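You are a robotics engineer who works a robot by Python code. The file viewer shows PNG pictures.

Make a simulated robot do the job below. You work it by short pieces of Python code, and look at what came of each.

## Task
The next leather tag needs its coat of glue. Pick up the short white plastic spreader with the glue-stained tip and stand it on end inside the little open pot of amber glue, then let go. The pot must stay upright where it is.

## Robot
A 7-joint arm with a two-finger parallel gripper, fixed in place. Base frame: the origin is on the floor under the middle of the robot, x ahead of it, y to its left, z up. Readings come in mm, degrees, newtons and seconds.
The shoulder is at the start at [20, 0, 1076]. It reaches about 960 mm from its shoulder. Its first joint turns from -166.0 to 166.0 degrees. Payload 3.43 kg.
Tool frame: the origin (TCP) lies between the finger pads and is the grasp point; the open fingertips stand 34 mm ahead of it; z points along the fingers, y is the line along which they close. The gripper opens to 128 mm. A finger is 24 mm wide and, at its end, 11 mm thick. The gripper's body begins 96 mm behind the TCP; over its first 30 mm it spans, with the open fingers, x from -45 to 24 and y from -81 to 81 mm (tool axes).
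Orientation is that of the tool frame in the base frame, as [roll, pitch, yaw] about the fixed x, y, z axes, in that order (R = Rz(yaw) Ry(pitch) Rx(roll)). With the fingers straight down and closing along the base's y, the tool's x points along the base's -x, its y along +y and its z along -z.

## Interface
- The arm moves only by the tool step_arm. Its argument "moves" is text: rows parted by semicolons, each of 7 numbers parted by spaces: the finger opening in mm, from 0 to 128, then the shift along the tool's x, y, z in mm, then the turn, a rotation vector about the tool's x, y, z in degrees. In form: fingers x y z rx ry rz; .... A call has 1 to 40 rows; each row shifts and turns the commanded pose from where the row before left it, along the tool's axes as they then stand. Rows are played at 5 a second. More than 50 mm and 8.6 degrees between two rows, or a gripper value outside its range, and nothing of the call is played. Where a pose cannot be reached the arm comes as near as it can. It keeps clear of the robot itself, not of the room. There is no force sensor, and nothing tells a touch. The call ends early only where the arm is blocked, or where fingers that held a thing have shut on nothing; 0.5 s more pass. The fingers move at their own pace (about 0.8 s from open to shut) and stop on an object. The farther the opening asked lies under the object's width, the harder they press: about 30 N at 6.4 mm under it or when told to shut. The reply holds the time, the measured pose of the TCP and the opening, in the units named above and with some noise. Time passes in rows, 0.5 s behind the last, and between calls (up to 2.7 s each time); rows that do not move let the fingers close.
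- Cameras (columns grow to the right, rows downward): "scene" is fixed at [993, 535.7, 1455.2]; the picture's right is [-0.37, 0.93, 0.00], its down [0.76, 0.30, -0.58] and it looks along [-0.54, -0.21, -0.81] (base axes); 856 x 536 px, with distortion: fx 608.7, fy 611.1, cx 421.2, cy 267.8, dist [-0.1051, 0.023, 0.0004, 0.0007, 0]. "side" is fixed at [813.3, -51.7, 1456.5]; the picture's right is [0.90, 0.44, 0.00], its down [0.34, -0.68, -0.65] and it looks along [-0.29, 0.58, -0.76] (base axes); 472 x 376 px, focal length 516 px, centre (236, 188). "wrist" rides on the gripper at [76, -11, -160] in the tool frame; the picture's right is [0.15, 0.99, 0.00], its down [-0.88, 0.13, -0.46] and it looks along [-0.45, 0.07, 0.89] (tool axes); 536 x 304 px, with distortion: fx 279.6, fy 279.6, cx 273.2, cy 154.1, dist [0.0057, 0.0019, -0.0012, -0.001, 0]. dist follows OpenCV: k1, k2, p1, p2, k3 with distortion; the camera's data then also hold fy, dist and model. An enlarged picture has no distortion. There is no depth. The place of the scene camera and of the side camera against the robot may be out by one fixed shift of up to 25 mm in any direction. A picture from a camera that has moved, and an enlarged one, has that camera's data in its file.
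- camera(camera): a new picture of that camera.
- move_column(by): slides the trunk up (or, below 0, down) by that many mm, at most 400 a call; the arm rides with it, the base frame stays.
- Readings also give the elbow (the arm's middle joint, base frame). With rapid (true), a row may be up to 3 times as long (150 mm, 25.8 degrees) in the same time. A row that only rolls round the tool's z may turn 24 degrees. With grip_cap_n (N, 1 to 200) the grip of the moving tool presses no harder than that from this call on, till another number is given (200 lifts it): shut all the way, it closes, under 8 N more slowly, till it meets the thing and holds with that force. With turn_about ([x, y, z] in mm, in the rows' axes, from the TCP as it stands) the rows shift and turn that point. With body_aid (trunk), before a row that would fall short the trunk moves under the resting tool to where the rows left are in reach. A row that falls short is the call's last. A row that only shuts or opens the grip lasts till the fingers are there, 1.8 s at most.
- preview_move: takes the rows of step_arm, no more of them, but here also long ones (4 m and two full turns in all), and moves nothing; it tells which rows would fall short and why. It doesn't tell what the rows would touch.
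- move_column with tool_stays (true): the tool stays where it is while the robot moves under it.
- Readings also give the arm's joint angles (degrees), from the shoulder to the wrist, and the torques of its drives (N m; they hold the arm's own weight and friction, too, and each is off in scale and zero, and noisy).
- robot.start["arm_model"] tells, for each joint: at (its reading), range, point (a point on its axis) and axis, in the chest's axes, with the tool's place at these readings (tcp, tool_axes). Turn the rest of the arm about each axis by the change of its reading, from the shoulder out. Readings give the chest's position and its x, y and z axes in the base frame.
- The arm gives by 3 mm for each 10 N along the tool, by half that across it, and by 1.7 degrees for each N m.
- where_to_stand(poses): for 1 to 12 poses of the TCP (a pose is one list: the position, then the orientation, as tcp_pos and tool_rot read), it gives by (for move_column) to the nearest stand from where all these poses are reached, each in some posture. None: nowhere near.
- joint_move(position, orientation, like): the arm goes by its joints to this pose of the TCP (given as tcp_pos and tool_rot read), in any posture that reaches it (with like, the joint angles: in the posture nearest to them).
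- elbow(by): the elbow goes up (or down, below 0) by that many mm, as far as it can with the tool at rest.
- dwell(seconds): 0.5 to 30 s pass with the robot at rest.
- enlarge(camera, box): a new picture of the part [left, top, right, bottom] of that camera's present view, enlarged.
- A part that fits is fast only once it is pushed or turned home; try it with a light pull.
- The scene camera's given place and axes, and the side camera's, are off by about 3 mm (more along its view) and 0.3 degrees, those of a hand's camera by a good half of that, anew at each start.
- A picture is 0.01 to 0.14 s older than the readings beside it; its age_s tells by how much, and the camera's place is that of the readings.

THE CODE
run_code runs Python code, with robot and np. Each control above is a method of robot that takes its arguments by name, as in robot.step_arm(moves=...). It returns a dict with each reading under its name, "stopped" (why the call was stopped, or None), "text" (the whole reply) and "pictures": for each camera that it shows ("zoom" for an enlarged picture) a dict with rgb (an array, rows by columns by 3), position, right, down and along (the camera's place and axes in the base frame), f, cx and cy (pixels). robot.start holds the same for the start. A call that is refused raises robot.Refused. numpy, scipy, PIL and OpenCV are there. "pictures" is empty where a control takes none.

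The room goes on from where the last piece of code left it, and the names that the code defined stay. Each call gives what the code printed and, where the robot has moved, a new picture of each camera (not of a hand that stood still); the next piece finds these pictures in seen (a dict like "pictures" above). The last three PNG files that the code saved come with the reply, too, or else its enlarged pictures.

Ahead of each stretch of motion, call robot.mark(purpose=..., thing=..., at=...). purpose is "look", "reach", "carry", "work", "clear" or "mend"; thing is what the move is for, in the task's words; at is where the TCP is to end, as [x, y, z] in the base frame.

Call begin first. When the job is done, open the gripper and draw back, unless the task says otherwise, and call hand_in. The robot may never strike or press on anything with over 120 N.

Request:
begin()

```text
The code runs in /workdir/runs/start0.
time: 0.0
tcp_pos: [380.9, 434.0, 1012.7]
tool_rot: [-180.0, 0.0, 180.0]
grip_width: 128.1
joint angles: [-52.3, 32.8, -3.3, 78.7, 1.9, 68.6, 48.9]
joint torques: [1.67, -18.12, 0.66, -5.97, -0.16, 0.65, 0.14]
elbow: [161.2, 179.8, 1360.3]
trunk travel left (down, up): [-140.0, 185.0]
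chest position: [0.1, -0.1, 1075.2]
chest axes: [[1.0, 0.0, 0.0], [0.0, 1.0, 0.0], [0.0, 0.0, 1.0]]
at 0 s; pictures: scene, wrist, side
```

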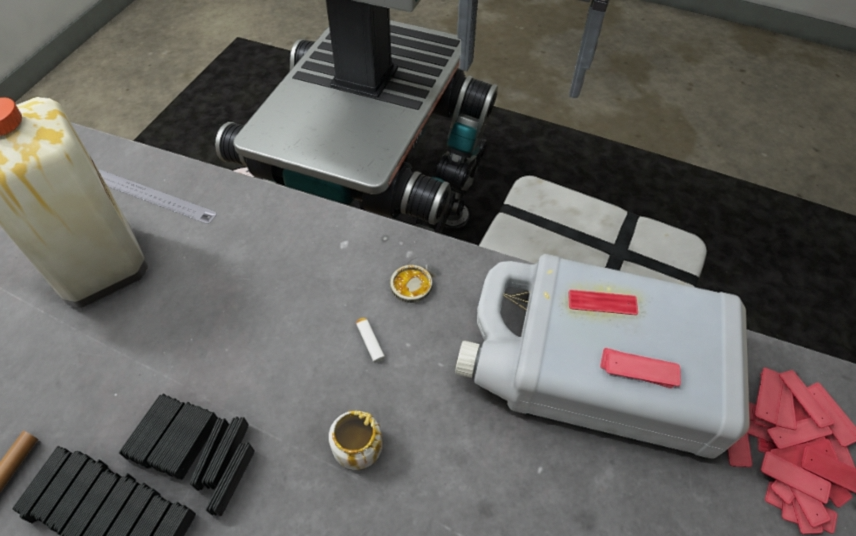

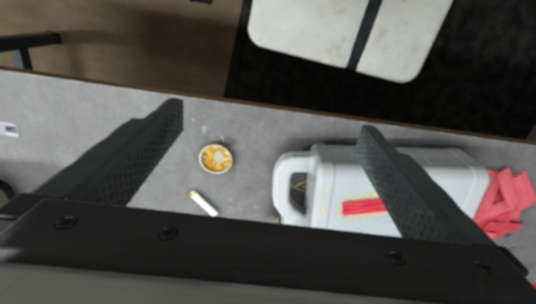

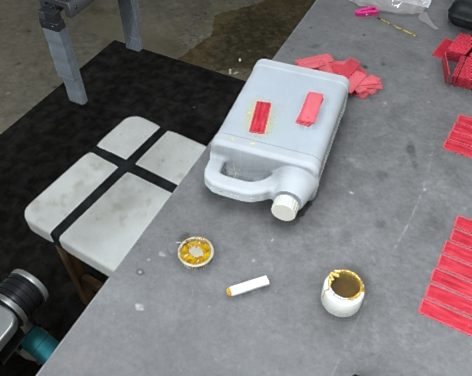

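```python
import json
print({k:(v if k not in('pictures',) else None) for k,v in robot.start.items()})
for k,p in robot.start['pictures'].items():
    print(k,{a:b for a,b in p.items() if a!='rgb'})
from PIL import Image
z1=robot.enlarge(camera='scene',box=[330,300,410,380])
z2=robot.enlarge(camera='scene',box=[315,400,395,480])
z3=robot.enlarge(camera='side',box=[212,250,284,322])
z4=robot.enlarge(camera='side',box=[307,256,379,328])
for i,z in enumerate([z1,z2,z3,z4]):
    p=z['pictures']['zoom']
    print({a:b for a,b in p.items() if a!='rgb'}, p['rgb'].shape)
Image.fromarray(np.hstack([z1['pictures']['zoom']['rgb'],z2['pictures']['zoom']['rgb']])).save('a.png')
Image.fromarray(np.hstack([z3['pictures']['zoom']['rgb'],z4['pictures']['zoom']['rgb']])).save('b.png')
```

```text
{'stopped': None, 'text': 'time: 0.0\ntcp_pos: [380.9, 434.0, 1012.7]\ntool_rot: [-180.0, 0.0, 180.0]\ngrip_width: 128.1\njoint angles: [-52.3, 32.8, -3.3, 78.7, 1.9, 68.6, 48.9]\njoint torques: [1.67, -18.12, 0.66, -5.97, -0.16, 0.65, 0.14]\nelbow: [161.2, 179.8, 1360.3]\ntrunk travel left (down, up): [-140.0, 185.0]\nchest position: [0.1, -0.1, 1075.2]\nchest axes: [[1.0, 0.0, 0.0], [0.0, 1.0, 0.0], [0.0, 0.0, 1.0]]', 'time': 0.0, 'tcp_pos': [380.9, 434.0, 1012.7], 'tool_rot': [-180.0, 0.0, 180.0], 'grip_width': 128.1, 'joint angles': [-52.3, 32.8, -3.3, 78.7, 1.9, 68.6, 48.9], 'joint torques': [1.67, -18.12, 0.66, -5.97, -0.16, 0.65, 0.14], 'elbow': [161.2, 179.8, 1360.3], 'trunk travel left (down, up)': [-140.0, 185.0], 'chest position': [0.1, -0.1, 1075.2], 'chest axes': [[1.0, 0.0, 0.0], [0.0, 1.0, 0.0], [0.0, 0.0, 1.0]], 'pictures': None, 'arm_model': {'at': [-52.35, 32.81, -3.3, 78.67, 1.92, 68.57, 48.87], 'range': [[-164.0, 164.0], [-84.0, 118.0], [-147.0, 147.0], [2.0, 147.0], [-164.0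, 164.0], [-115.0, 115.0], [-172.0, 172.0]], 'point': [[20.0, 0.0, -150.0], [20.0, 0.0, 0.0], [55.7, 46.3, 90.8], [159.3, 177.1, 283.1], [235.6, 266.3, 275.7], [381.3, 433.2, 188.7], [381.3, 433.2, 118.7]], 'axis': [[0.0, 0.0, -1.0], [-0.7917, 0.6109, 0.0], [0.331, 0.429, 0.8405], [-0.7608, 0.6482, -0.0312], [0.6123, 0.7011, -0.3653], [-0.7532, 0.6578, 0.0], [0.0, 0.0, -1.0]], 'slides': [False, False, False, False, False, False, False], 'tcp': [381.3, 433.2, -62.3], 'tool_axes': [[-1.0, 0.0, 0.0], [0.0, 1.0, 0.0], [0.0, 0.0, -1.0]]}}
scene {'position': array([ 993. ,  535.7, 1455.2]), 'right': array([-0.3668,  0.9303,  0.    ]), 'down': array([ 0.7557,  0.2979, -0.5832]), 'along': array([-0.5426, -0.2139, -0.8123]), 'f': 608.7, 'cx': 421.2, 'cy': 267.8, 'fy': 611.1, 'dist': array([-0.1051,  0.023 ,  0.0004,  0.0007,  0.    ]), 'model': 'radial', 'age_s': 0.037}
wrist {'position': array([ 304.5,  422.2, 1174.4]), 'right': array([-1.463e-01,  9.892e-01,  2.000e-04]), 'down': array([0.8813, 0.1303, 0.4541]), 'along': array([ 0.4492,  0.0666, -0.8909]), 'f': 279.6, 'cx': 273.2, 'cy': 154.1, 'fy': 279.6, 'dist': array([ 0.0057,  0.0019, -0.0012, -0.001 ,  0.    ]), 'model': 'radial', 'age_s': 0.05}
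side {'position': array([ 813.3,  -51.7, 1456.5]), 'right': array([0.896 , 0.4441, 0.    ]), 'down': array([ 0.3375, -0.6808, -0.6501]), 'along': array([-0.2887,  0.5824, -0.7599]), 'f': 516.5, 'cx': 236.0, 'cy': 188.0, 'age_s': 0.092}
{'position': array([ 993. ,  535.7, 1455.2]), 'right': array([-0.3668,  0.9303,  0.    ]), 'down': array([ 0.7557,  0.2979, -0.5832]), 'along': array([-0.5426, -0.2139, -0.8123]), 'f': 4067.8, 'cx': 771.9, 'cy': -214.7, 'age_s': 0.037} (537, 856, 3)
{'position': array([ 993. ,  535.7, 1455.2]), 'right': array([-0.3668,  0.9303,  0.    ]), 'down': array([ 0.7557,  0.2979, -0.5832]), 'along': array([-0.5426, -0.2139, -0.8123]), 'f': 3964.1, 'cx': 865.1, 'cy': -861.9, 'age_s': 0.037} (537, 856, 3)
{'position': array([ 813.3,  -51.7, 1456.5]), 'right': array([0.896 , 0.4441, 0.    ]), 'down': array([ 0.3375, -0.6808, -0.6501]), 'along': array([-0.2887,  0.5824, -0.7599]), 'f': 2697.4, 'cx': 173.3, 'cy': -323.8, 'age_s': 0.092} (376, 472, 3)
{'position': array([ 813.3,  -51.7, 1456.5]), 'right': array([0.896 , 0.4441, 0.    ]), 'down': array([ 0.3375, -0.6808, -0.6501]), 'along': array([-0.2887,  0.5824, -0.7599]), 'f': 2697.4, 'cx': -322.8, 'cy': -355.1, 'age_s': 0.092} (376, 472, 3)
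at 0 s; pictures: a.png, b.png
```

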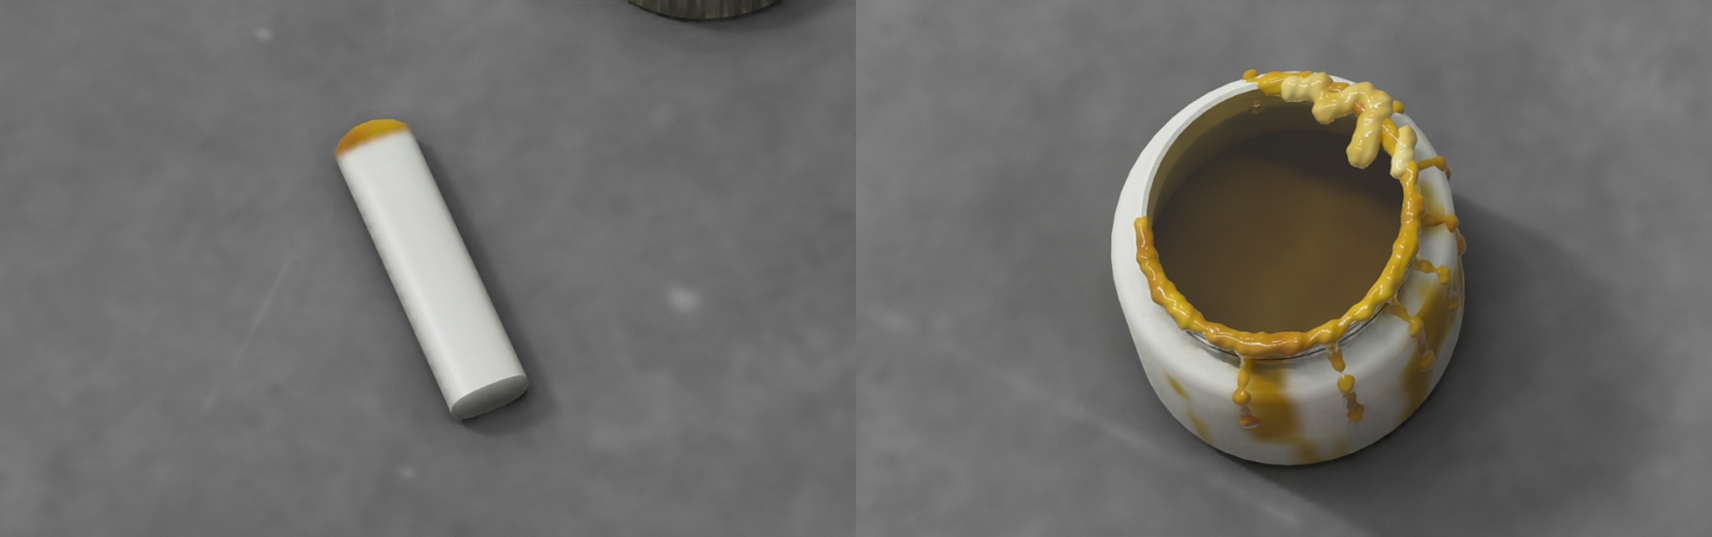

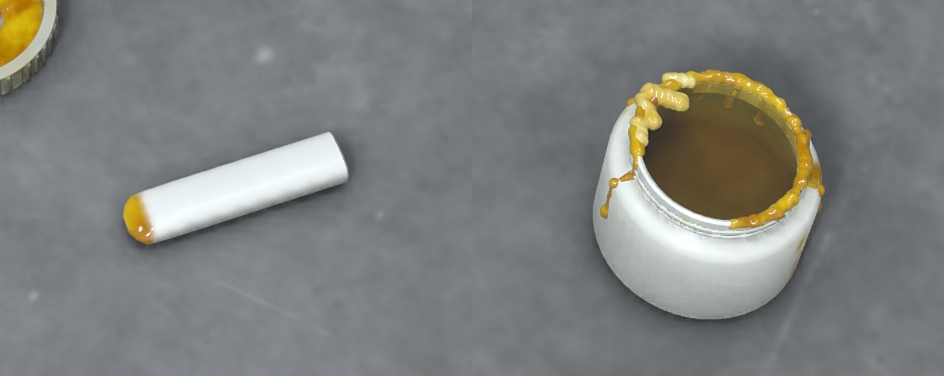

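```python
import cv2
def ray(p,u,v):
    fy=p.get('fy',p['f'])
    if 'dist' in p and p['dist'] is not None:
        K=np.array([[p['f'],0,p['cx']],[0,fy,p['cy']],[0,0,1]])
        x,y=cv2.undistortPoints(np.array([[[u,v]]],float),K,np.array(p['dist'],float))[0,0]
    else:
        x=(u-p['cx'])/p['f'];y=(v-p['cy'])/fy
    d=np.array(p['right'])*x+np.array(p['down'])*y+np.array(p['along'])
    return np.array(p['position'],float),d/np.linalg.norm(d)
def tri(*rs):
    A=np.zeros((3,3));b=np.zeros(3)
    for o,d in rs:
        M=np.eye(3)-np.outer(d,d);A+=M;b+=M@o
    X=np.linalg.solve(A,b)
    return X.round(1),[round(float(np.linalg.norm(np.cross(X-o,d))),1) for o,d in rs]
def onz(r,z):
    o,d=r;return (o+d*(z-o[2])/d[2]).round(1)
def proj(p,X):
    X=np.atleast_2d(np.array(X,float))-p['position']
    c=np.stack([X@p['right'],X@p['down'],X@p['along']],1)
    fy=p.get('fy',p['f'])
    K=np.array([[p['f'],0,p['cx']],[0,fy,p['cy']],[0,0,1]])
    return cv2.projectPoints(c,np.zeros(3),np.zeros(3),K,np.array(p.get('dist',np.zeros(5)),float))[0][:,0]
Z1,Z2,Z3,Z4=[z['pictures']['zoom'] for z in (z1,z2,z3,z4)]
print('tip',tri(ray(Z1,367,122),ray(Z3,124,220)))
print('butt c1',tri(ray(Z1,452,410),ray(Z3,348,178)))
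print('butt c2',tri(ray(Z1,527,381),ray(Z3,331,133)))
print('butt top',tri(ray(Z1,487,385),ray(Z3,342,153)))
print('pot',tri(ray(Z2,1280-856,212),ray(Z4,722-472,151)))
w1=robot.enlarge(camera='wrist',box=[170,135,260,225])['pictures']['zoom']
print({a:b for a,b in w1.items() if a!='rgb'})
s1=robot.enlarge(camera='scene',box=[340,225,450,315])['pictures']['zoom']
d1=robot.enlarge(camera='side',box=[125,215,225,325])['pictures']['zoom']
Image.fromarray(w1['rgb']).resize((1072,608),Image.LANCZOS).save('a.png')
Image.fromarray(s1['rgb']).save('b.png')
Image.fromarray(d1['rgb']).resize((944,752),Image.LANCZOS).save('c.png')
```

```text
tip (array([622.5, 300.7, 737.5]), [0.5, 0.5])
butt c1 (array([676.4, 343.7, 737.6]), [0.1, 0.1])
butt c2 (array([665.6, 355.1, 738.6]), [0.2, 0.2])
butt top (array([671.4, 348.8, 741.6]), [0.5, 0.5])
pot (array([786.1, 370.5, 778.4]), [0.3, 0.3])
{'position': array([ 304.5,  422.2, 1174.4]), 'right': array([-1.463e-01,  9.892e-01,  2.000e-04]), 'down': array([0.8813, 0.1303, 0.4541]), 'along': array([ 0.4492,  0.0666, -0.8909]), 'f': 951.2, 'cx': 465.5, 'cy': 64.9, 'age_s': 0.05}
at 0 s; pictures: a.png, b.png, c.png
```

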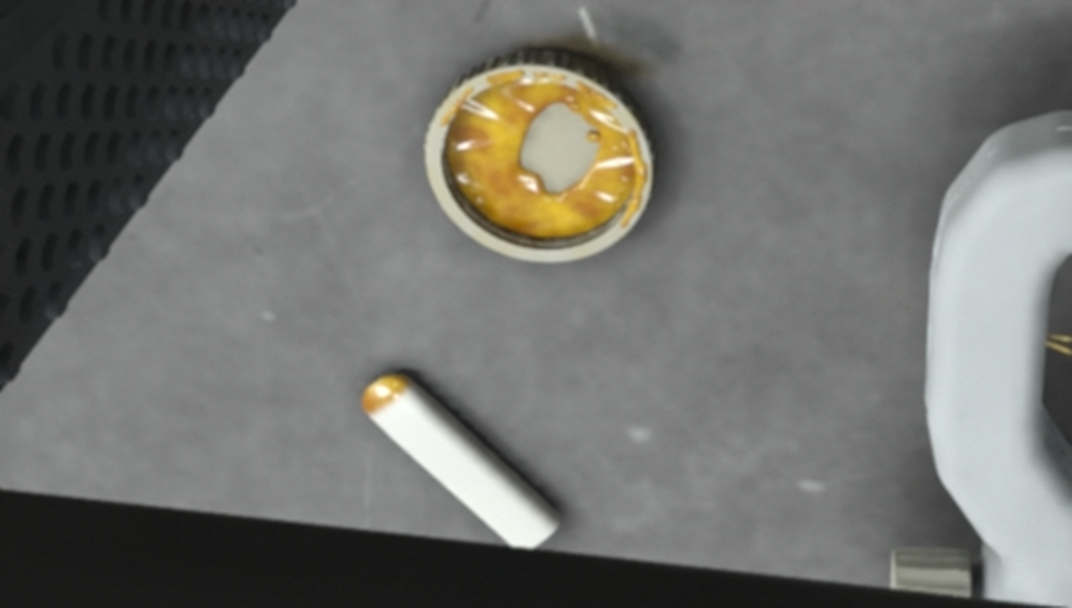

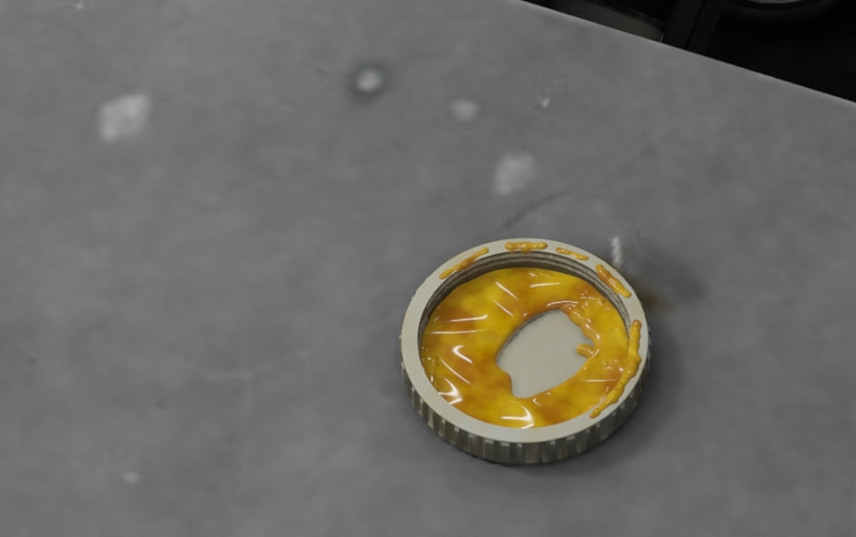

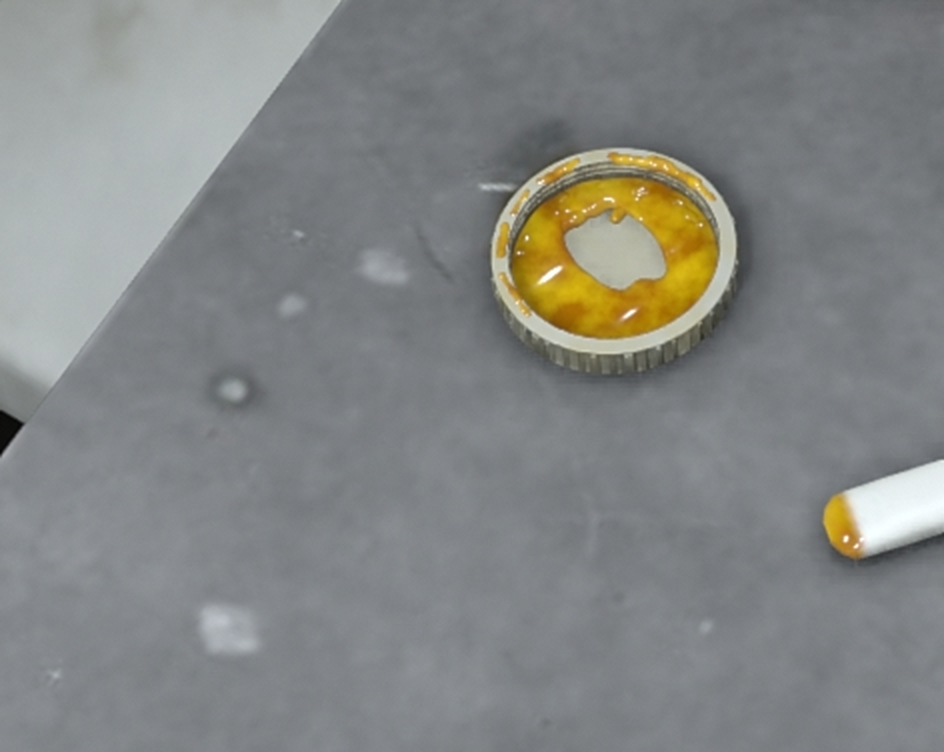

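```python
P={}
P['m1']=tri(ray(s1,369,79),ray(d1,232/2,390/2))
P['m2']=tri(ray(s1,124,116),ray(d1,229/2,630/2))
P['m3']=tri(ray(s1,131,477),ray(d1,705/2,627/2))
P['m4']=tri(ray(s1,584,350),ray(d1,617/2,215/2))
P['m5']=tri(ray(Z1,683,298),ray(Z3,264,54))
P['m3b']=tri(ray(Z1,263,34),ray(Z3,33,296))
P['m6']=tri(ray(Z1,407,471),ray(Z3,380,214))
P['tip']=tri(ray(Z1,367,122),ray(Z3,124,220))
for k,v in P.items(): print(k,v,proj(w1,v[0])*2)
f1=robot.enlarge(camera='scene',box=[440,0,620,110])['pictures']['zoom']
f2=robot.enlarge(camera='side',box=[30,0,170,112])['pictures']['zoom']
Image.fromarray(f1['rgb']).save('a.png')
Image.fromarray(f2['rgb']).resize((944,752),Image.LANCZOS).save('b.png')
```

```text
m1 (array([478.2, 273.9, 731.6]), [0.3, 0.3]) [[ 222.90737737 -147.01183227]]
m2 (array([511.9, 221.1, 731.4]), [0.1, 0.1]) [[ 11.31858641 -48.98828944]]
m3 (array([608. , 269.4, 731.3]), [0.3, 0.3]) [[216.51218794 299.08327929]]
m4 (array([537.1, 356.1, 734.6]), [0.6, 0.6]) [[546.17466474 116.899595  ]]
m5 (array([633.9, 375.3, 732.3]), [0.5, 0.5]) [[596.67132534 424.43015682]]
m3b (array([608.1, 269.4, 731.5]), [0.3, 0.3]) [[216.27606404 299.78029722]]
m6 (array([689.2, 339.6, 732.3]), [0.3, 0.3]) [[462.90993486 562.08366065]]
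tip (array([622.5, 300.7, 737.5]), [0.5, 0.5]) [[325.41805329 369.51395749]]
at 0 s; pictures: a.png, b.png
```

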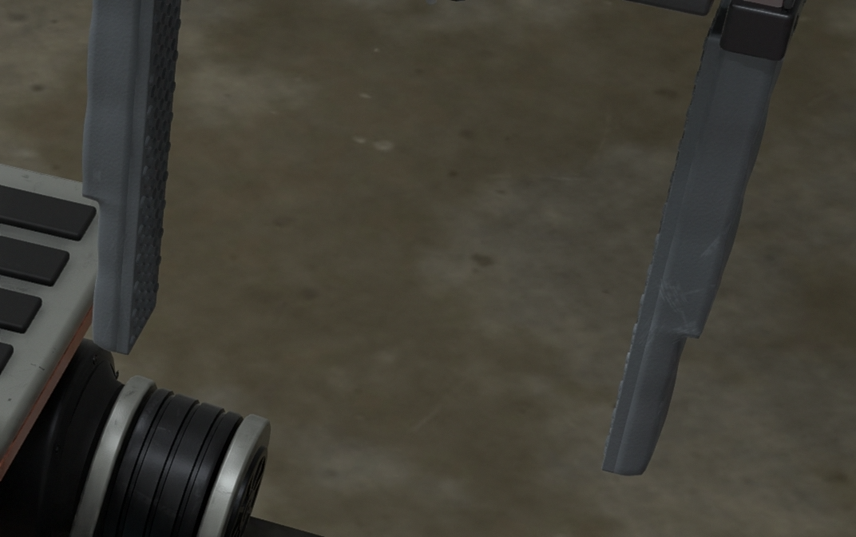

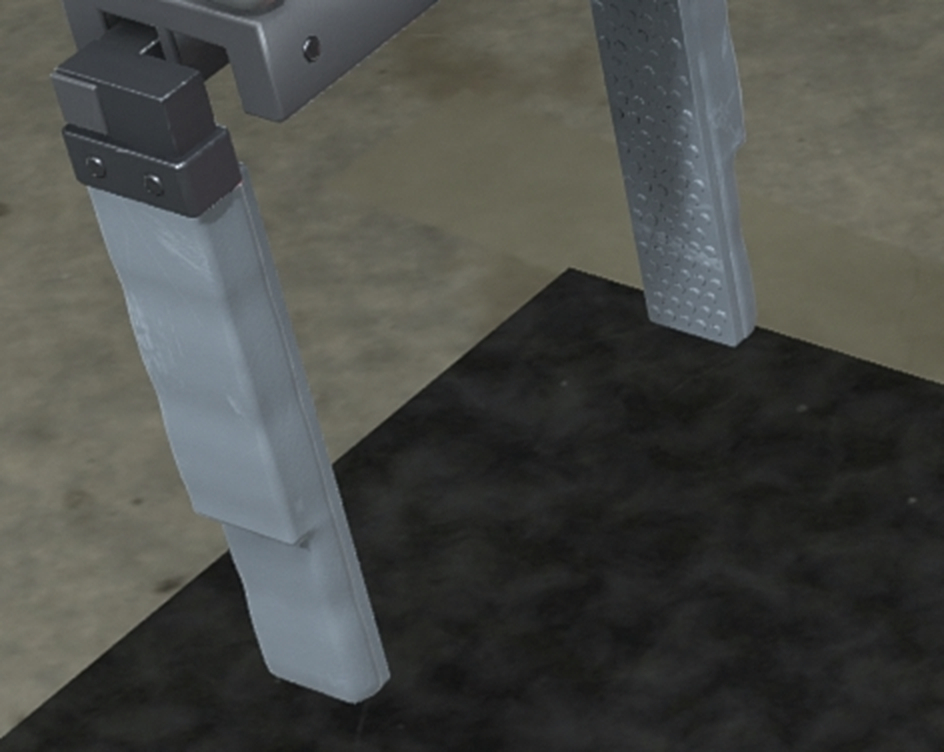

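```python
a=tri(ray(f1,129,353),ray(f2,389/2,676/2));b=tri(ray(f1,603,470),ray(f2,737/2,346/2))
print(a,b)
print(onz(ray(f1,155,305),a[0][2]),onz(ray(f2,649/2,320/2),b[0][2]))
from scipy.optimize import least_squares
obs={'m3':(267,316),'m4':(593,135),'m5':(639,434),'tip':(371,381)}
def res(s): return np.concatenate([proj(w1,P[k][0]+s)[0]*2-np.array(v) for k,v in obs.items()])
r=least_squares(res,np.zeros(3));print(r.x,r.fun)
for dz in (-10,0,10,20):
    r=least_squares(lambda s:res(np.array([s[0],s[1],dz])),np.zeros(2));print(dz,r.x,r.fun.round(1))
```

```text
(array([381.4, 356.7, 990.1]), [0.6, 0.6]) (array([381.9, 486.2, 990. ]), [0.8, 0.8])
[359.9 356.5 990.1] [357.  486.6 990. ]
[ 7.0235947  11.41932942 -6.44392219] [-0.6703693  -2.96028607 -0.47301646  0.17095034 -0.8223599   1.72637154
  1.97781416  1.11552789]
-10 [ 9.37784091 10.74133102] [ 0.9 -3.1 -1.5  1.5 -2.1  0.7  2.7  0.5]
0 [ 2.75942255 12.64784414] [-3.6 -2.7  1.4 -2.3  1.6  3.6  0.6  2.3]
10 [-3.8527853  14.55410286] [-8.3 -2.4  4.5 -6.4  5.4  6.8 -1.6  4.3]
20 [-10.45833731  16.46008029] [-13.3  -2.    7.7 -10.6   9.3  10.   -4.    6.3]
at 0 s; pictures: none, as the robot has not moved
```

```python
SH=np.array([10.5,11.5,-11.])
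e1=robot.enlarge(camera='scene',box=[342,312,398,368])['pictures']['zoom']
e2=robot.enlarge(camera='scene',box=[322,406,390,474])['pictures']['zoom']
e3=robot.enlarge(camera='side',box=[222,266,274,306])['pictures']['zoom']
e4=robot.enlarge(camera='side',box=[315,265,371,321])['pictures']['zoom']
Image.fromarray(e1['rgb'][:,160:700]).resize((1080,1074),Image.LANCZOS).save('a.png')
g=lambda im:(255*(im/255.)**0.7).astype(np.uint8)
Image.fromarray(g(e2['rgb'][:,160:700])).resize((1080,1074),Image.LANCZOS).save('b.png')
print(e3['rgb'].shape,e4['rgb'].shape)
Image.fromarray(np.hstack([e3['rgb'],g(e4['rgb'])])).resize((1888,752),Image.LANCZOS).save('c.png')
S0=robot.start['pictures']['scene'];D0=robot.start['pictures']['side']
print('cap',tri(ray(S0,460,358),ray(D0,283,212))[0]+SH)
print('handle',tri(ray(S0,492,275),ray(D0,210,178))[0]+SH)
print('bottle',onz(ray(S0,145,272),732)+SH,onz(ray(S0,78,308),732)+SH)
print('edge',onz(ray(S0,480,246),732)+SH,onz(ray(S0,135,140),732)+SH)
print('black',onz(ray(S0,250,425),740)+SH,onz(ray(S0,255,455),740)+SH)
```

```text
(376, 472, 3) (376, 472, 3)
cap [661.3 464.6 769.8]
handle [528.2 465.6 780.3]
bottle [678.3 -23.1 721. ] [768.4 -78.5 721. ]
edge [450.6 424.2 721. ] [ 447.7 -220.1  721. ]
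black [825.3 249.2 729. ] [856.1 274.  729. ]
at 0 s; pictures: a.png, b.png, c.png
```

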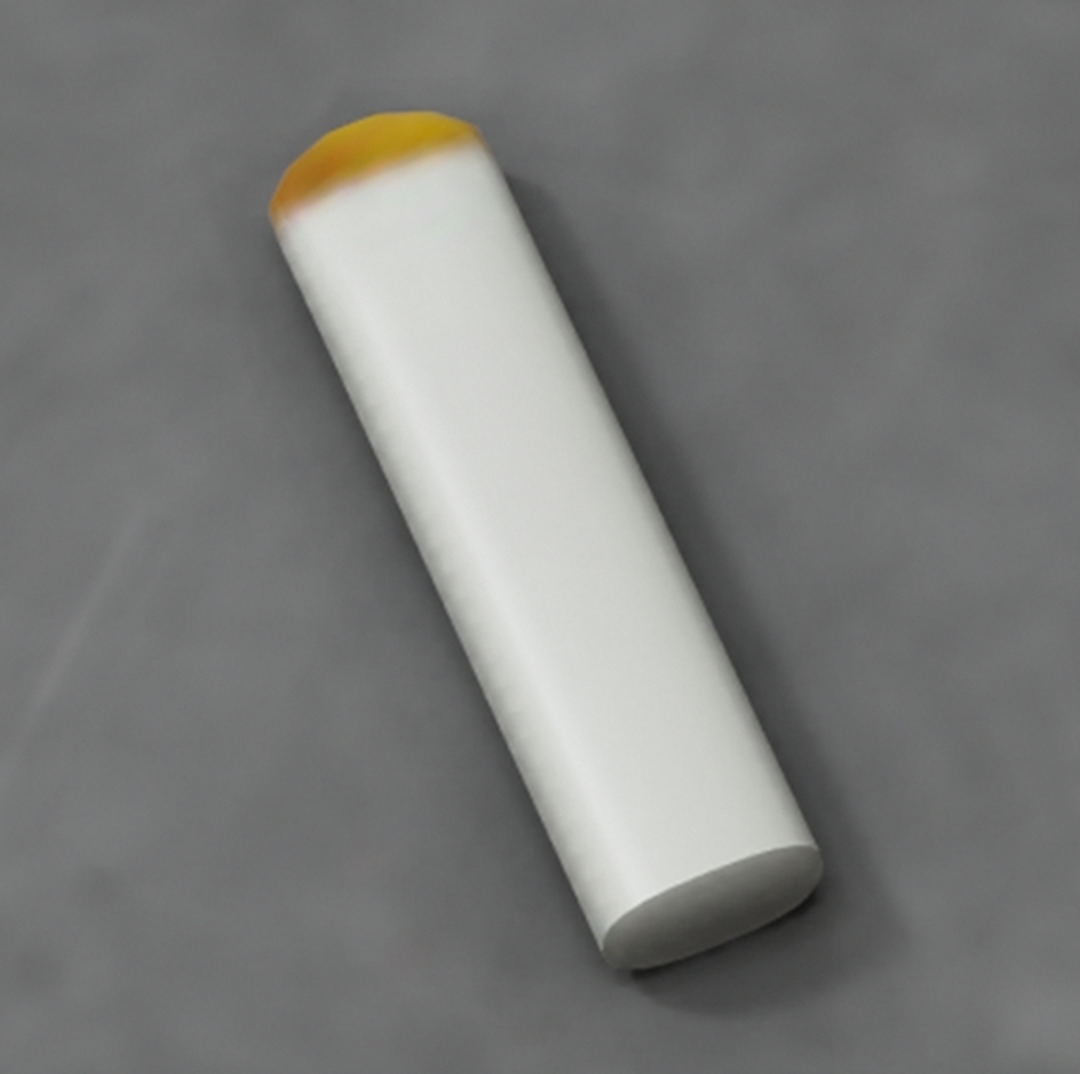

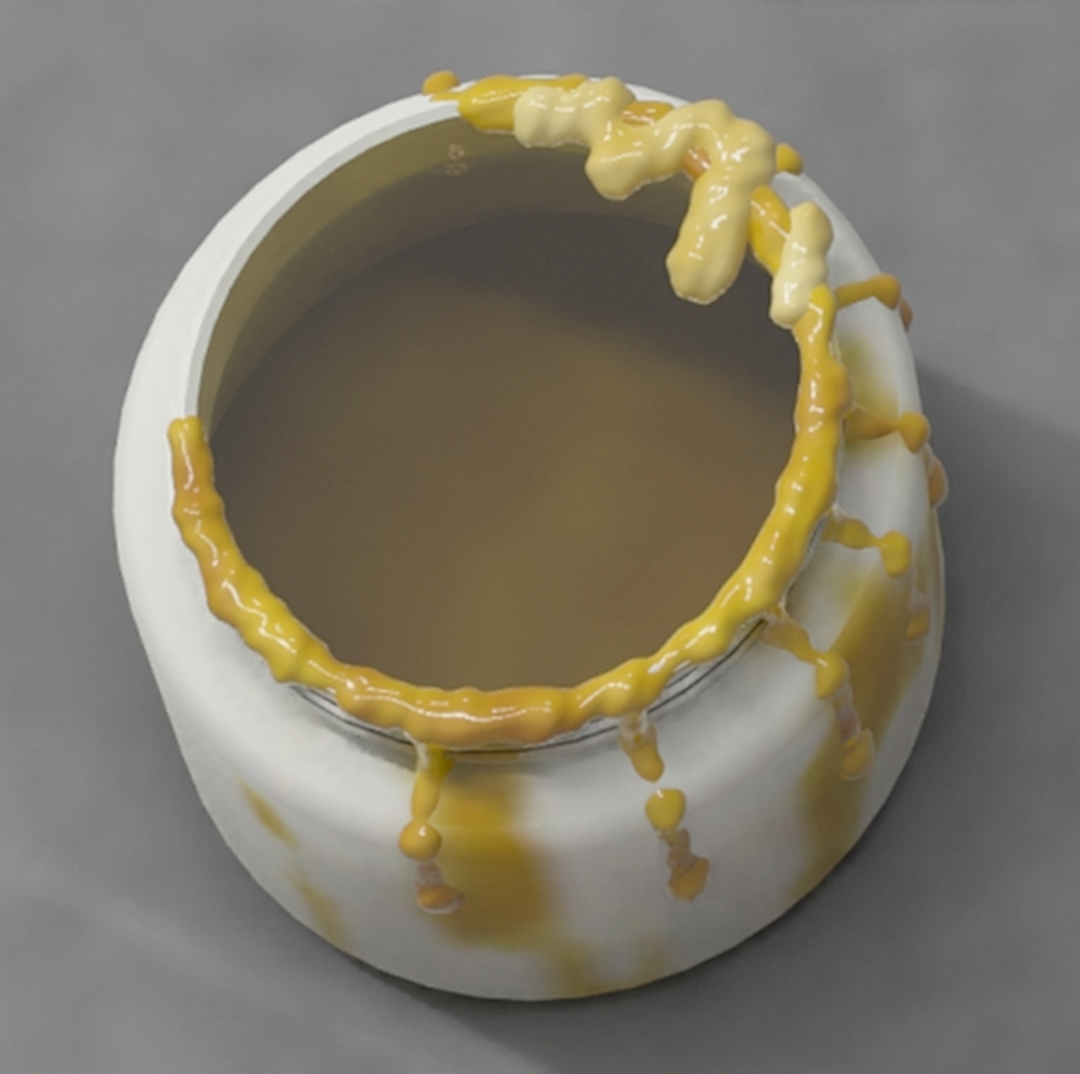

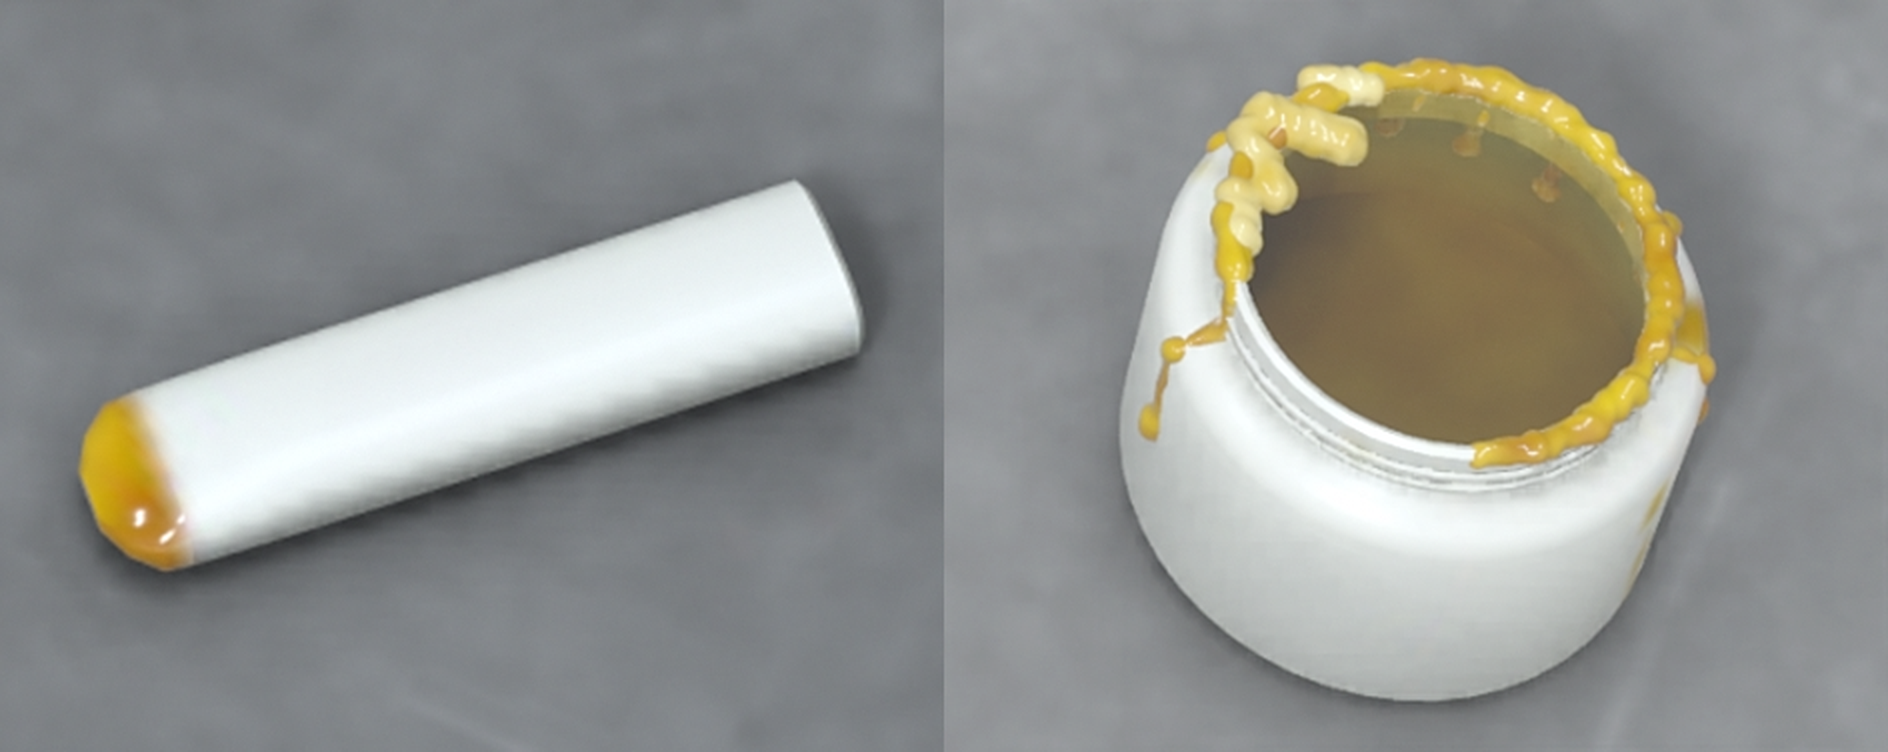

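```python
A=lambda u,v:ray(e1,u/2+160,v/2)
B=lambda u,v:ray(e2,u/2+160,v/2)
C=lambda u,v:ray(e3,u/2,v/2)
D=lambda u,v:ray(e4,(u-944)/2,v/2)
def pz(r,z):
    o,d=r;return (o+d*(z-o[2])/d[2])
def fitc(rs,x0):
    r=least_squares(lambda x:[np.linalg.norm(pz(q,x[2])[:2]-x[:2])-x[3] for q in rs],x0);return r.x.round(1),r.fun.round(1)
rim=[B(*p) for p in [(198,405),(215,325),(260,240),(330,175),(400,135),(455,118),(795,400)]]+[D(*p) for p in [(1245,290),(1275,350),(1330,402),(1400,435),(1470,447),(1420,92),(1550,127),(1630,215)]]
print('rim',fitc(rim,[786,370,778,23]))
gl=[B(*p) for p in [(215,430),(280,335),(380,258),(480,220),(570,211),(670,222)]]+[D(*p) for p in [(1310,197),(1380,193),(1450,203)]]
print('glue',fitc(gl,[786,370,760,28]))
bt=[B(*p) for p in [(260,880),(400,972),(550,1000),(700,965),(830,860),(915,720)]]+[D(*p) for p in [(1160,545),(1280,655),(1430,700),(1550,670),(1620,605)]]
print('base',fitc(bt,[786,370,735,30]))
print('crust',tri(B(700,275),D(1350,142)),tri(B(725,125),D(1262,108)))
print('butt L',tri(A(602,945),C(860,345)),'butt R',tri(A(818,855),C(797,181)))
print('tip',tri(A(355,122),C(85,490)))
# butt face plane
n=np.array([.707,.707,0]);p0=np.array([671,349.4,738])
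for uv in [(602,945),(822,865),(700,870),(725,945),(630,968),(795,845)]:
    o,d=A(*uv);print(uv,(o+d*((p0-o)@n)/(d@n)).round(1))
for uv in [(270,215),(602,950),(482,135),(820,855)]: print('A',onz(A(*uv),737.5))
for uv in [(130,393),(795,181),(175,570),(857,352)]: print('C',onz(C(*uv),737.5))
from scipy.spatial.transform import Rotation as Rot, Slerp
M=robot.start['arm_model']
q0=np.array(M['at']);AX=np.array(M['axis']);PT=np.array(M['point']);RG=np.array(M['range'])
def fk(q,cz=1075.2,full=False):
    R=np.eye(3);t=np.zeros(3);pts=[]
    for i in range(7):
        pts.append(R@PT[i]+t+[0,0,cz])
        Ri=Rot.from_rotvec(AX[i]/np.linalg.norm(AX[i])*np.radians(q[i]-q0[i])).as_matrix()
        t=t+R@(PT[i]-Ri@PT[i]);R=R@Ri
    p=R@np.array(M['tcp'])+t+[0,0,cz];Rt=R@np.array(M['tool_axes']).T
    return (p,Rt,pts) if full else (p,Rt)
for j4 in (2,5,10,15,20,25,30,40):
    q=q0.copy();q[3]=j4;_,_,pts=fk(q,full=True);print(j4,np.linalg.norm(pts[5]-pts[1]).round(1))
```

```text
rim (array([785.6, 369.7, 779.3,  22.4]), array([ 0.1,  0. ,  0. , -0.2, -0.1, -0.1, -0.3,  0.3,  0.3,  0. , -0.2,
       -0.1, -0.1,  0.3,  0. ]))
glue (array([786.1, 370.7, 744.6,  29.2]), array([-0.1,  0.1,  0.1,  0. , -0.2, -0. ,  0.2, -0.1, -0. ]))
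base (array([786.6, 370.4, 734.7,  29.8]), array([ 0. , -0.2,  0.1,  0.3, -0.3, -0. ,  0.3, -0.5,  0.2,  0.1, -0.1]))
crust (array([771.3, 379.8, 779.4]), [0.3, 0.3]) (array([761.1, 377.5, 782.9]), [0.2, 0.2])
butt L (array([676.3, 343.6, 737.1]), [0.1, 0.1]) butt R (array([665.2, 355. , 738.9]), [0.3, 0.3])
tip (array([622.9, 300.5, 737.7]), [0.5, 0.5])
(602, 945) [676.7 343.7 737.7]
(822, 865) [665.3 355.1 737.1]
(700, 870) [671.4 349.  743. ]
(725, 945) [670.6 349.8 730.9]
(630, 968) [675.5 344.9 732.9]
(795, 845) [666.6 353.8 741.4]
A [632.6 298.  737.5]
A [677.  343.8 737.5]
A [621.  309.3 737.5]
A [664.9 354.8 737.5]
C [621.5 311.  737.5]
C [664.5 355.9 737.5]
C [632.7 297.4 737.5]
C [676.3 342.7 737.5]
2 711.2
5 712.5
10 713.6
15 713.3
20 711.7
25 708.8
30 704.5
40 691.8
at 0 s; pictures: none, as the robot has not moved
```

```python
def Rtool(az,pitch,roll=0):
    # fingers point along azimuth az, pitch deg below horizontal; camera (tool +x) on the upper/far side
    a,p=np.radians([az,pitch]);h=np.array([np.cos(a),np.sin(a),0]);up=np.array([0,0,1.])
    z=h*np.cos(p)-up*np.sin(p);x=h*np.sin(p)+up*np.cos(p);y=np.cross(z,x)
    return np.stack([x,y,z],1)@Rot.from_euler('z',roll,degrees=True).as_matrix()
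def eul(R): return Rot.from_matrix(R).as_euler('xyz',degrees=True)
def Rof(r): return Rot.from_euler('xyz',r['tool_rot'],degrees=True).as_matrix()
def ik(p,R,qs,cz=1075.2,w=0.003,lim=True):
    def f(q):
        pp,RR=fk(q,cz)
        return np.concatenate([pp-p,Rot.from_matrix(RR@R.T).as_rotvec()*300,(q-qs)*w])
    b=(RG[:,0],RG[:,1]) if lim else (-np.inf,np.inf)
    r=least_squares(f,np.clip(qs,RG[:,0]+.1,RG[:,1]-.1) if lim else qs,bounds=b)
    return r.x,np.linalg.norm(r.fun[:6])
TZ=721.
BUTT=np.array([670.8,349.3,737.5])+SH;AZ=45.8
hh=np.array([np.cos(np.radians(AZ)),np.sin(np.radians(AZ)),0])
np.set_printoptions(suppress=True,precision=1,linewidth=160)
for a in (8,9,10,11,12,14):
    R=Rtool(AZ,90-a);ft=BUTT-2*hh;ft[2]=TZ+1+12*np.sin(np.radians(a))
    p=ft-34*R[:,2];q,e=ik(p,R,np.array([-28,75,-3,35,0,60,160.]))
    print(a,p,q,round(e,2),robot.where_to_stand(poses=[list(map(float,p))+list(map(float,eul(R)))])['text'])
for az in (0,15,26,35,45,55,65):
    R=Rtool(az,7);h=np.array([np.cos(np.radians(az)),np.sin(np.radians(az)),0])
    ft=np.array([796.5,381.7,788])+28*h;p=ft-34*R[:,2]
    for qs in ([-25,85,0,55,0,-45,160.],[-25,85,0,55,150,45,20.],[-25,85,0,55,-150,45,-20.]):
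        q,e=ik(p,R,np.array(qs));print(az,q,round(e,2))
```

```text
8 [676.6 356.  757.3] [-28.2  89.9  -5.4  11.6   8.2  70.7 160.6] 2.58 by: None
9 [676.2 355.6 757.5] [-27.5  86.5   0.   18.4   3.   66.5 160.7] 0.0 by: None
10 [675.8 355.1 757.6] [-27.3  82.8   0.3  26.3   3.2  61.5 160.2] 0.0 by: None
11 [675.4 354.7 757.7] [-27.1  80.4   0.6  31.2   3.4  58.  159.8] 0.0 by: None
12 [675.  354.3 757.8] [-26.9  78.6   0.9  35.    3.6  55.  159.4] 0.0 by: None
14 [674.2 353.5 757.9] [-26.3  75.8   1.6  41.3   4.   49.8 158.5] 0.0 by: None
0 [-29.3  93.5  19.9  38.6  37.7 -51.9 135.6] 0.0
0 [-15.7 111.8  87.5  38.6 164.   56.3 -72.6] 0.0
0 [ -33.3   92.5    8.3   38.6 -133.1   49.   -40.4] 0.0
15 [-26.4  86.3   9.2  53.3  18.1 -45.9 159.3] 0.0
15 [ -3.8 105.7  71.4  53.4 164.   46.5 -63.2] 0.0
15 [ -30.1   86.     1.4   53.3 -158.    44.6  -15.6] 0.0
26 [-21.   85.3  10.5  56.1  -4.  -43.7 172. ] 0.0
26 [ -7.6  91.6  39.7  56.1 164.   41.1 -30.4] 0.0
26 [ -44.3   91.1  -38.    56.1 -164.    41.1   28.6] 0.0
35 [ -9.2  88.9  28.2  54.4 -30.5 -38.3 172. ] 0.0
35 [-22.9  85.5  -0.7  54.4 162.4  44.3  12. ] 0.0
35 [ -49.2  103.6  -67.2   54.4 -164.    44.8   59.3] 0.0
45 [  7.2 109.1  79.   50.  -90.  -13.3 172. ] 4.87
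45 [-19.8  88.3  -2.7  47.9 143.4  46.   27. ] 0.0
45 [ -43.9  109.9  -80.8   47.9 -164.    52.2   70.2] 0.0
55 [ 10.7 106.5  75.6  56.7 -90.  -12.4 172. ] 45.53
55 [-18.6  94.9 -10.7  33.5 129.9  50.1  45.5] 0.0
55 [ -33.1  112.   -89.8   33.5 -164.    57.    72.7] 0.0
65 [ 12.8 103.9  72.5  61.8 -90.  -12.4 172. ] 87.65
65 [-14.1 104.6 -10.2  11.6 112.   52.5  62.7] 14.15
65 [ -19.   111.3 -100.6   11.6 -161.7   56.1   72.2] 14.15
at 0 s; pictures: scene, wrist, side
```

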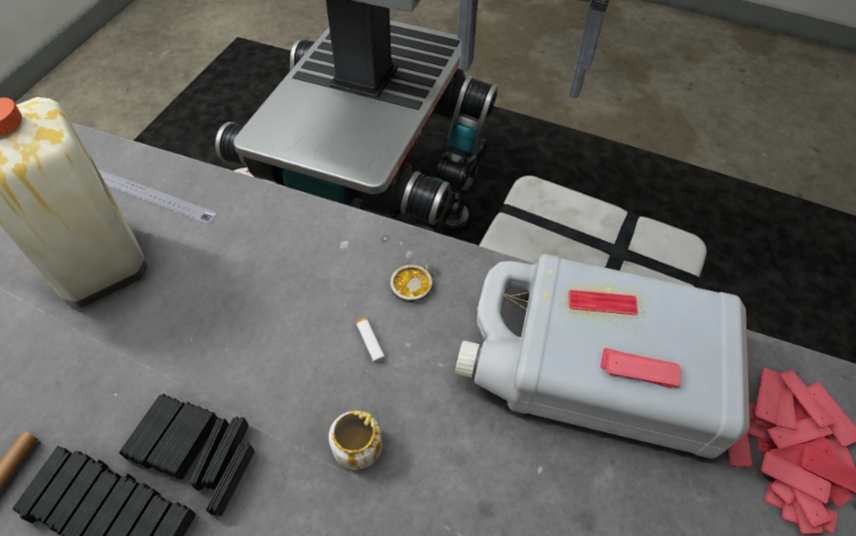

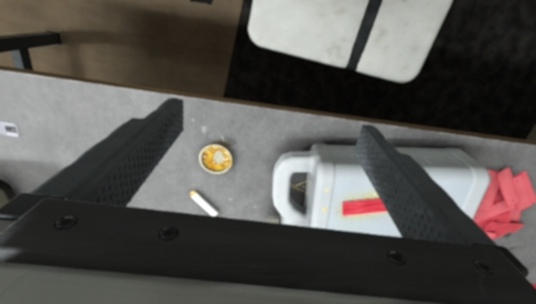

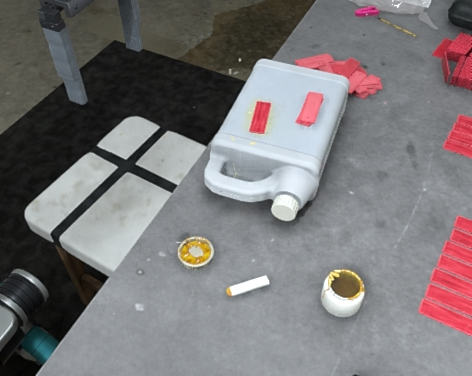

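```python
cur=robot.start
def rows(p0,R0,path):
    out=[]
    for g,p,R in path:
        d=R0.T@(p-p0);rv=Rot.from_matrix(R0.T@R).as_rotvec(degrees=True)
        out.append(' '.join('%.3f'%v for v in [g,*d,*rv]));p0,R0=p,R
    return '; '.join(out)
pS=np.array(cur['tcp_pos']);RS=Rof(cur)
print(robot.where_to_stand(poses=[cur['tcp_pos']+cur['tool_rot']])['text'])
for a in (8,10,12,14,18,25):
    R=Rtool(AZ,90-a);ft=BUTT-2*hh;ft[2]=TZ+1+12*np.sin(np.radians(a))
    p=ft-34*R[:,2]
    print(a,robot.where_to_stand(poses=[list(map(float,p))+list(map(float,eul(R)))])['text'])
    print(robot.preview_move(moves=rows(pS,RS,[(50,p+[0,0,70],R),(50,p,R)]))['text'])
```

```text
by: 100.0
8 by: None
would fall short: row 2 (row 2: the arm is stretched; short by 23.0 mm and 0.0 degrees; the last pose is in reach with the trunk moved by -50.0 mm; with body_aid the robot looks for a place from which the rows are in reach)
10 by: None
every row is in reach
12 by: None
every row is in reach
14 by: None
every row is in reach
18 by: 0.0
every row is in reach
25 by: -100.0
every row is in reach
at 0 s; pictures: scene, wrist, side
```

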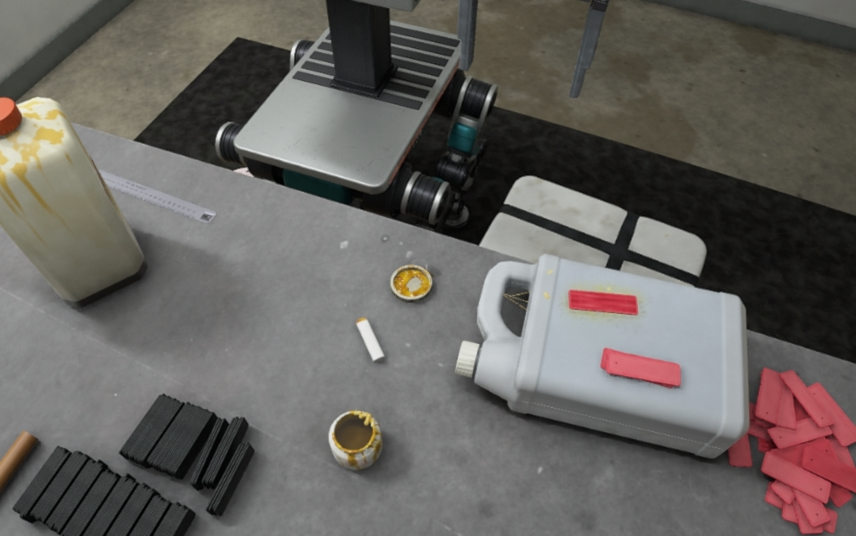

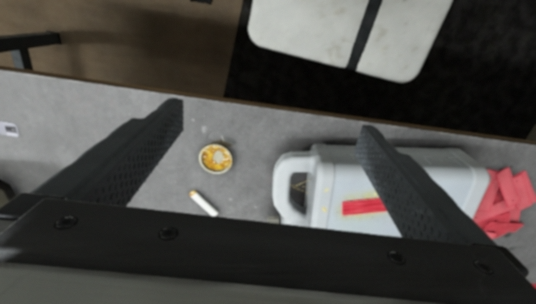

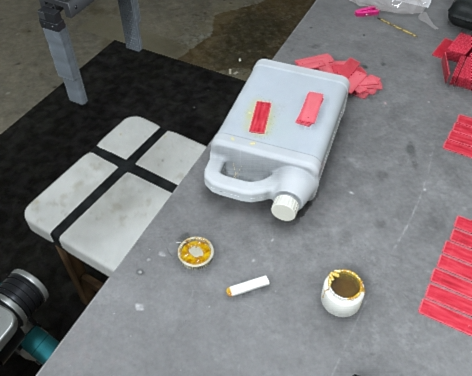

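```python
POT=np.array([796.5,381.7,0]);RIM=768.3
a=11.
RGs=Rtool(AZ,90-a);ft=BUTT-3*hh;ft[2]=TZ+1.2+12*np.sin(np.radians(a));pG=ft-34*RGs[:,2]
pPre=pG+np.array([0,0,45.])
def ss(t): return t*t*(3-2*t)
def seg(p0,R0,p1,R1,n,g0,g1,via=None,ease=ss):
    sl=Slerp([0,1],Rot.from_matrix([R0,R1]));out=[]
    for i in range(1,n+1):
        s=ease(i/n)
        p=p0+(p1-p0)*s if via is None else (1-s)**2*p0+2*s*(1-s)*via+s*s*p1
        out.append((g0+(g1-g0)*s,p,sl(s).as_matrix()))
    return out
def chk(p0,R0,path):
    m=[0,0]
    for g,p,R in path:
        m=[max(m[0],np.linalg.norm(p-p0)),max(m[1],np.degrees(Rot.from_matrix(R0.T@R).magnitude()))];p0,R0=p,R
    return m
path1=seg(pS,RS,pPre,RGs,25,128,44,via=np.array([620,360,940.]))
print(chk(pS,RS,path1))
q=q0.copy()
for g,p,R in path1[2::3]+path1[-1:]:
    q,e=ik(p,R,q);print(p,q,round(e,1))
qG,_=ik(pG,RGs,q)
for azp in (10,15,18,22):
    RP=Rtool(azp,7);h=np.array([np.cos(np.radians(azp)),np.sin(np.radians(azp)),0])
    pP=POT+[0,0,788]+28*h-34*RP[:,2];pA=pP+[0,0,65]
    qL,_=ik(pG+[0,0,50],RGs,qG);qA,e=ik(pA,RP,np.array([-26,80,0,55,10,-40,160.]))
    print(azp,qL,qA,e)
    car=[(10,*fk(qL+(qA-qL)*s)) for s in np.linspace(0,1,13)]
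    if azp==15:
        for g,p,R in car: print('  ',p,eul(R))
    pth=[path1[8],path1[14],path1[-1],(44,pG,RGs)]+car+[(10,pP,RP)]
    print(robot.preview_move(moves=rows(pS,RS,pth))['text'])
```

```text
[np.float64(23.610755009778288), np.float64(8.061063915889845)]
[ 399.6  428.2 1006.8] [-51.1  34.3  -4.4  77.3   3.2  68.3  51.6] 0.0
[446.4 414.  990.2] [-47.8  38.4  -7.1  73.3   6.7  67.7  59.1] 0.0
[506.1 396.2 964.1] [-43.6  44.7 -10.4  66.8  11.6  67.1  71.5] 0.0
[564.9 379.5 930.1] [-39.8  52.5 -13.8  58.8  17.2  66.4  88.1] 0.0
[613.3 366.6 891.4] [-37.   60.4 -17.   50.6  22.2  65.2 107.4] 0.0
[647.  358.8 853. ] [-35.2  67.6 -19.9  43.5  26.   63.7 126.8] 0.0
[666.3 355.1 821.4] [-34.4  73.2 -22.2  38.   28.4  62.5 142.8] 0.0
[674.2 354.1 804.1] [-34.   76.2 -23.5  34.9  29.5  61.9 151.5] 0.0
[674.7 354.  802.9] [-34.   76.4 -23.6  34.7  29.5  61.9 152.2] 0.0
10 [-34.   75.9 -23.6  34.8  29.5  62.2 152.2] [-29.6  77.5   6.1  59.6  30.5 -46.1 154.1] 9.052194566978607e-05
every row is in reach
15 [-34.   75.9 -23.6  34.8  29.5  62.2 152.2] [-28.   76.3   5.2  62.3  21.2 -44.6 161.2] 4.795400468196676e-05
   [674.7 354.  807.9] [-180.   -11.    45.8]
   [696.9 361.5 798. ] [178.4 -17.   44. ]
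   [717.6 368.2 791.1] [177.  -23.   42.3]
   [736.4 374.  787. ] [175.7 -29.   40.7]
   [753.3 378.8 785.6] [174.5 -35.   39.1]
   [767.8 382.6 786.9] [173.4 -41.   37.5]
   [779.9 385.4 790.8] [172.5 -47.   35.9]
   [789.2 387.1 796.9] [171.7 -53.   34.2]
   [795.7 387.8 805.3] [171.1 -59.   32.5]
   [799.2 387.5 815.8] [170.9 -65.   30.5]
   [799.7 386.1 828. ] [171.3 -71.1  27.9]
   [796.9 383.7 841.9] [173.1 -77.1  24. ]
   [790.9 380.2 857.1] [-180.  -83.   15.]
every row is in reach
18 [-34.   75.9 -23.6  34.8  29.5  62.2 152.2] [-26.7  75.9   5.4  63.4  15.2 -44.  164.9] 4.2897929877423054e-05
every row is in reach
22 [-34.   75.9 -23.6  34.8  29.5  62.2 152.2] [-24.6  75.5   6.   64.3   7.  -43.4 169.6] 6.35102785999577e-05
every row is in reach
at 0 s; pictures: scene, wrist, side
```

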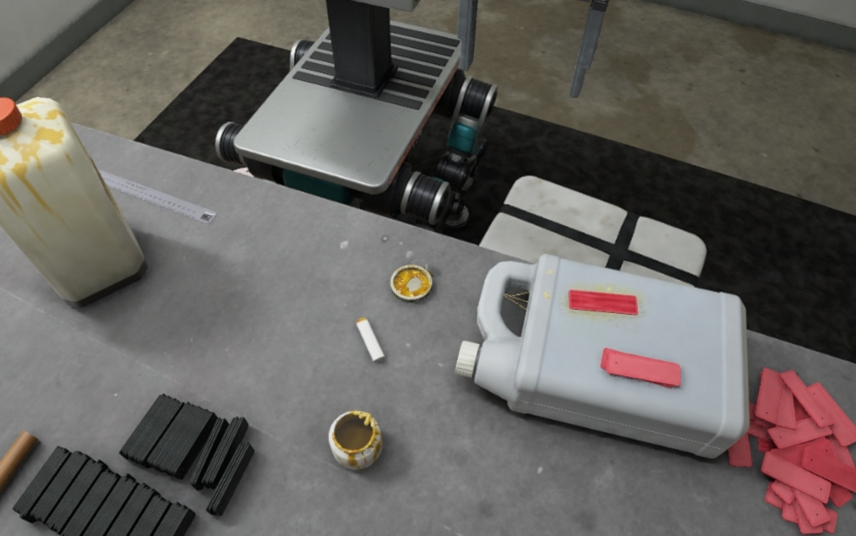

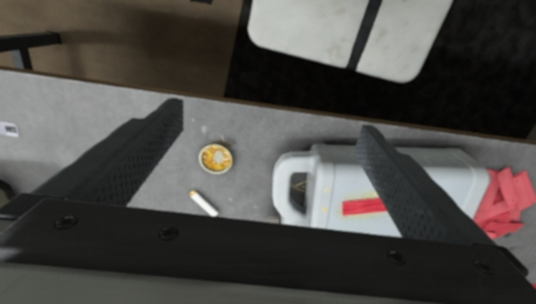

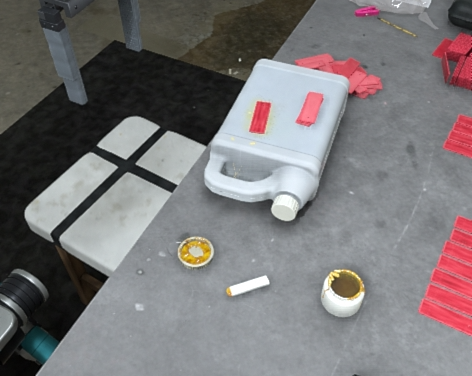

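```python
pPre=pG+np.array([0,0,35.])
path1=seg(pS,RS,pPre,RGs,25,128,44,via=np.array([630,360,940.]))
print(robot.preview_move(moves=rows(pS,RS,path1))['text'])
robot.mark(purpose='reach',thing='white plastic spreader',at=[float(v) for v in pG])
cur=robot.step_arm(moves=rows(pS,RS,path1));print(cur['text']);print(pPre,eul(RGs))
pc,Rc=pPre,RGs
```

```text
every row is in reach
time: 5.7
tcp_pos: [674.9, 352.9, 793.5]
tool_rot: [179.8, -11.0, 46.0]
grip_width: 44.0
joint angles: [-34.0, 77.3, -23.8, 34.6, 29.9, 61.0, 151.9]
joint torques: [1.92, -24.25, -1.13, -5.75, -0.03, 0.47, 0.18]
elbow: [321.8, 189.1, 1127.5]
joints allow a turn about the tool's z of: [20.0, -340.0]
trunk travel left (down, up): [-140.0, 185.0]
chest position: [0.1, -0.1, 1075.2]
chest axes: [[1.0, 0.0, 0.0], [0.0, 1.0, 0.0001], [0.0, -0.0001, 1.0]]
[674.7 354.  792.9] [180.  -11.   45.8]
at 6 s; pictures: scene, wrist, side
```

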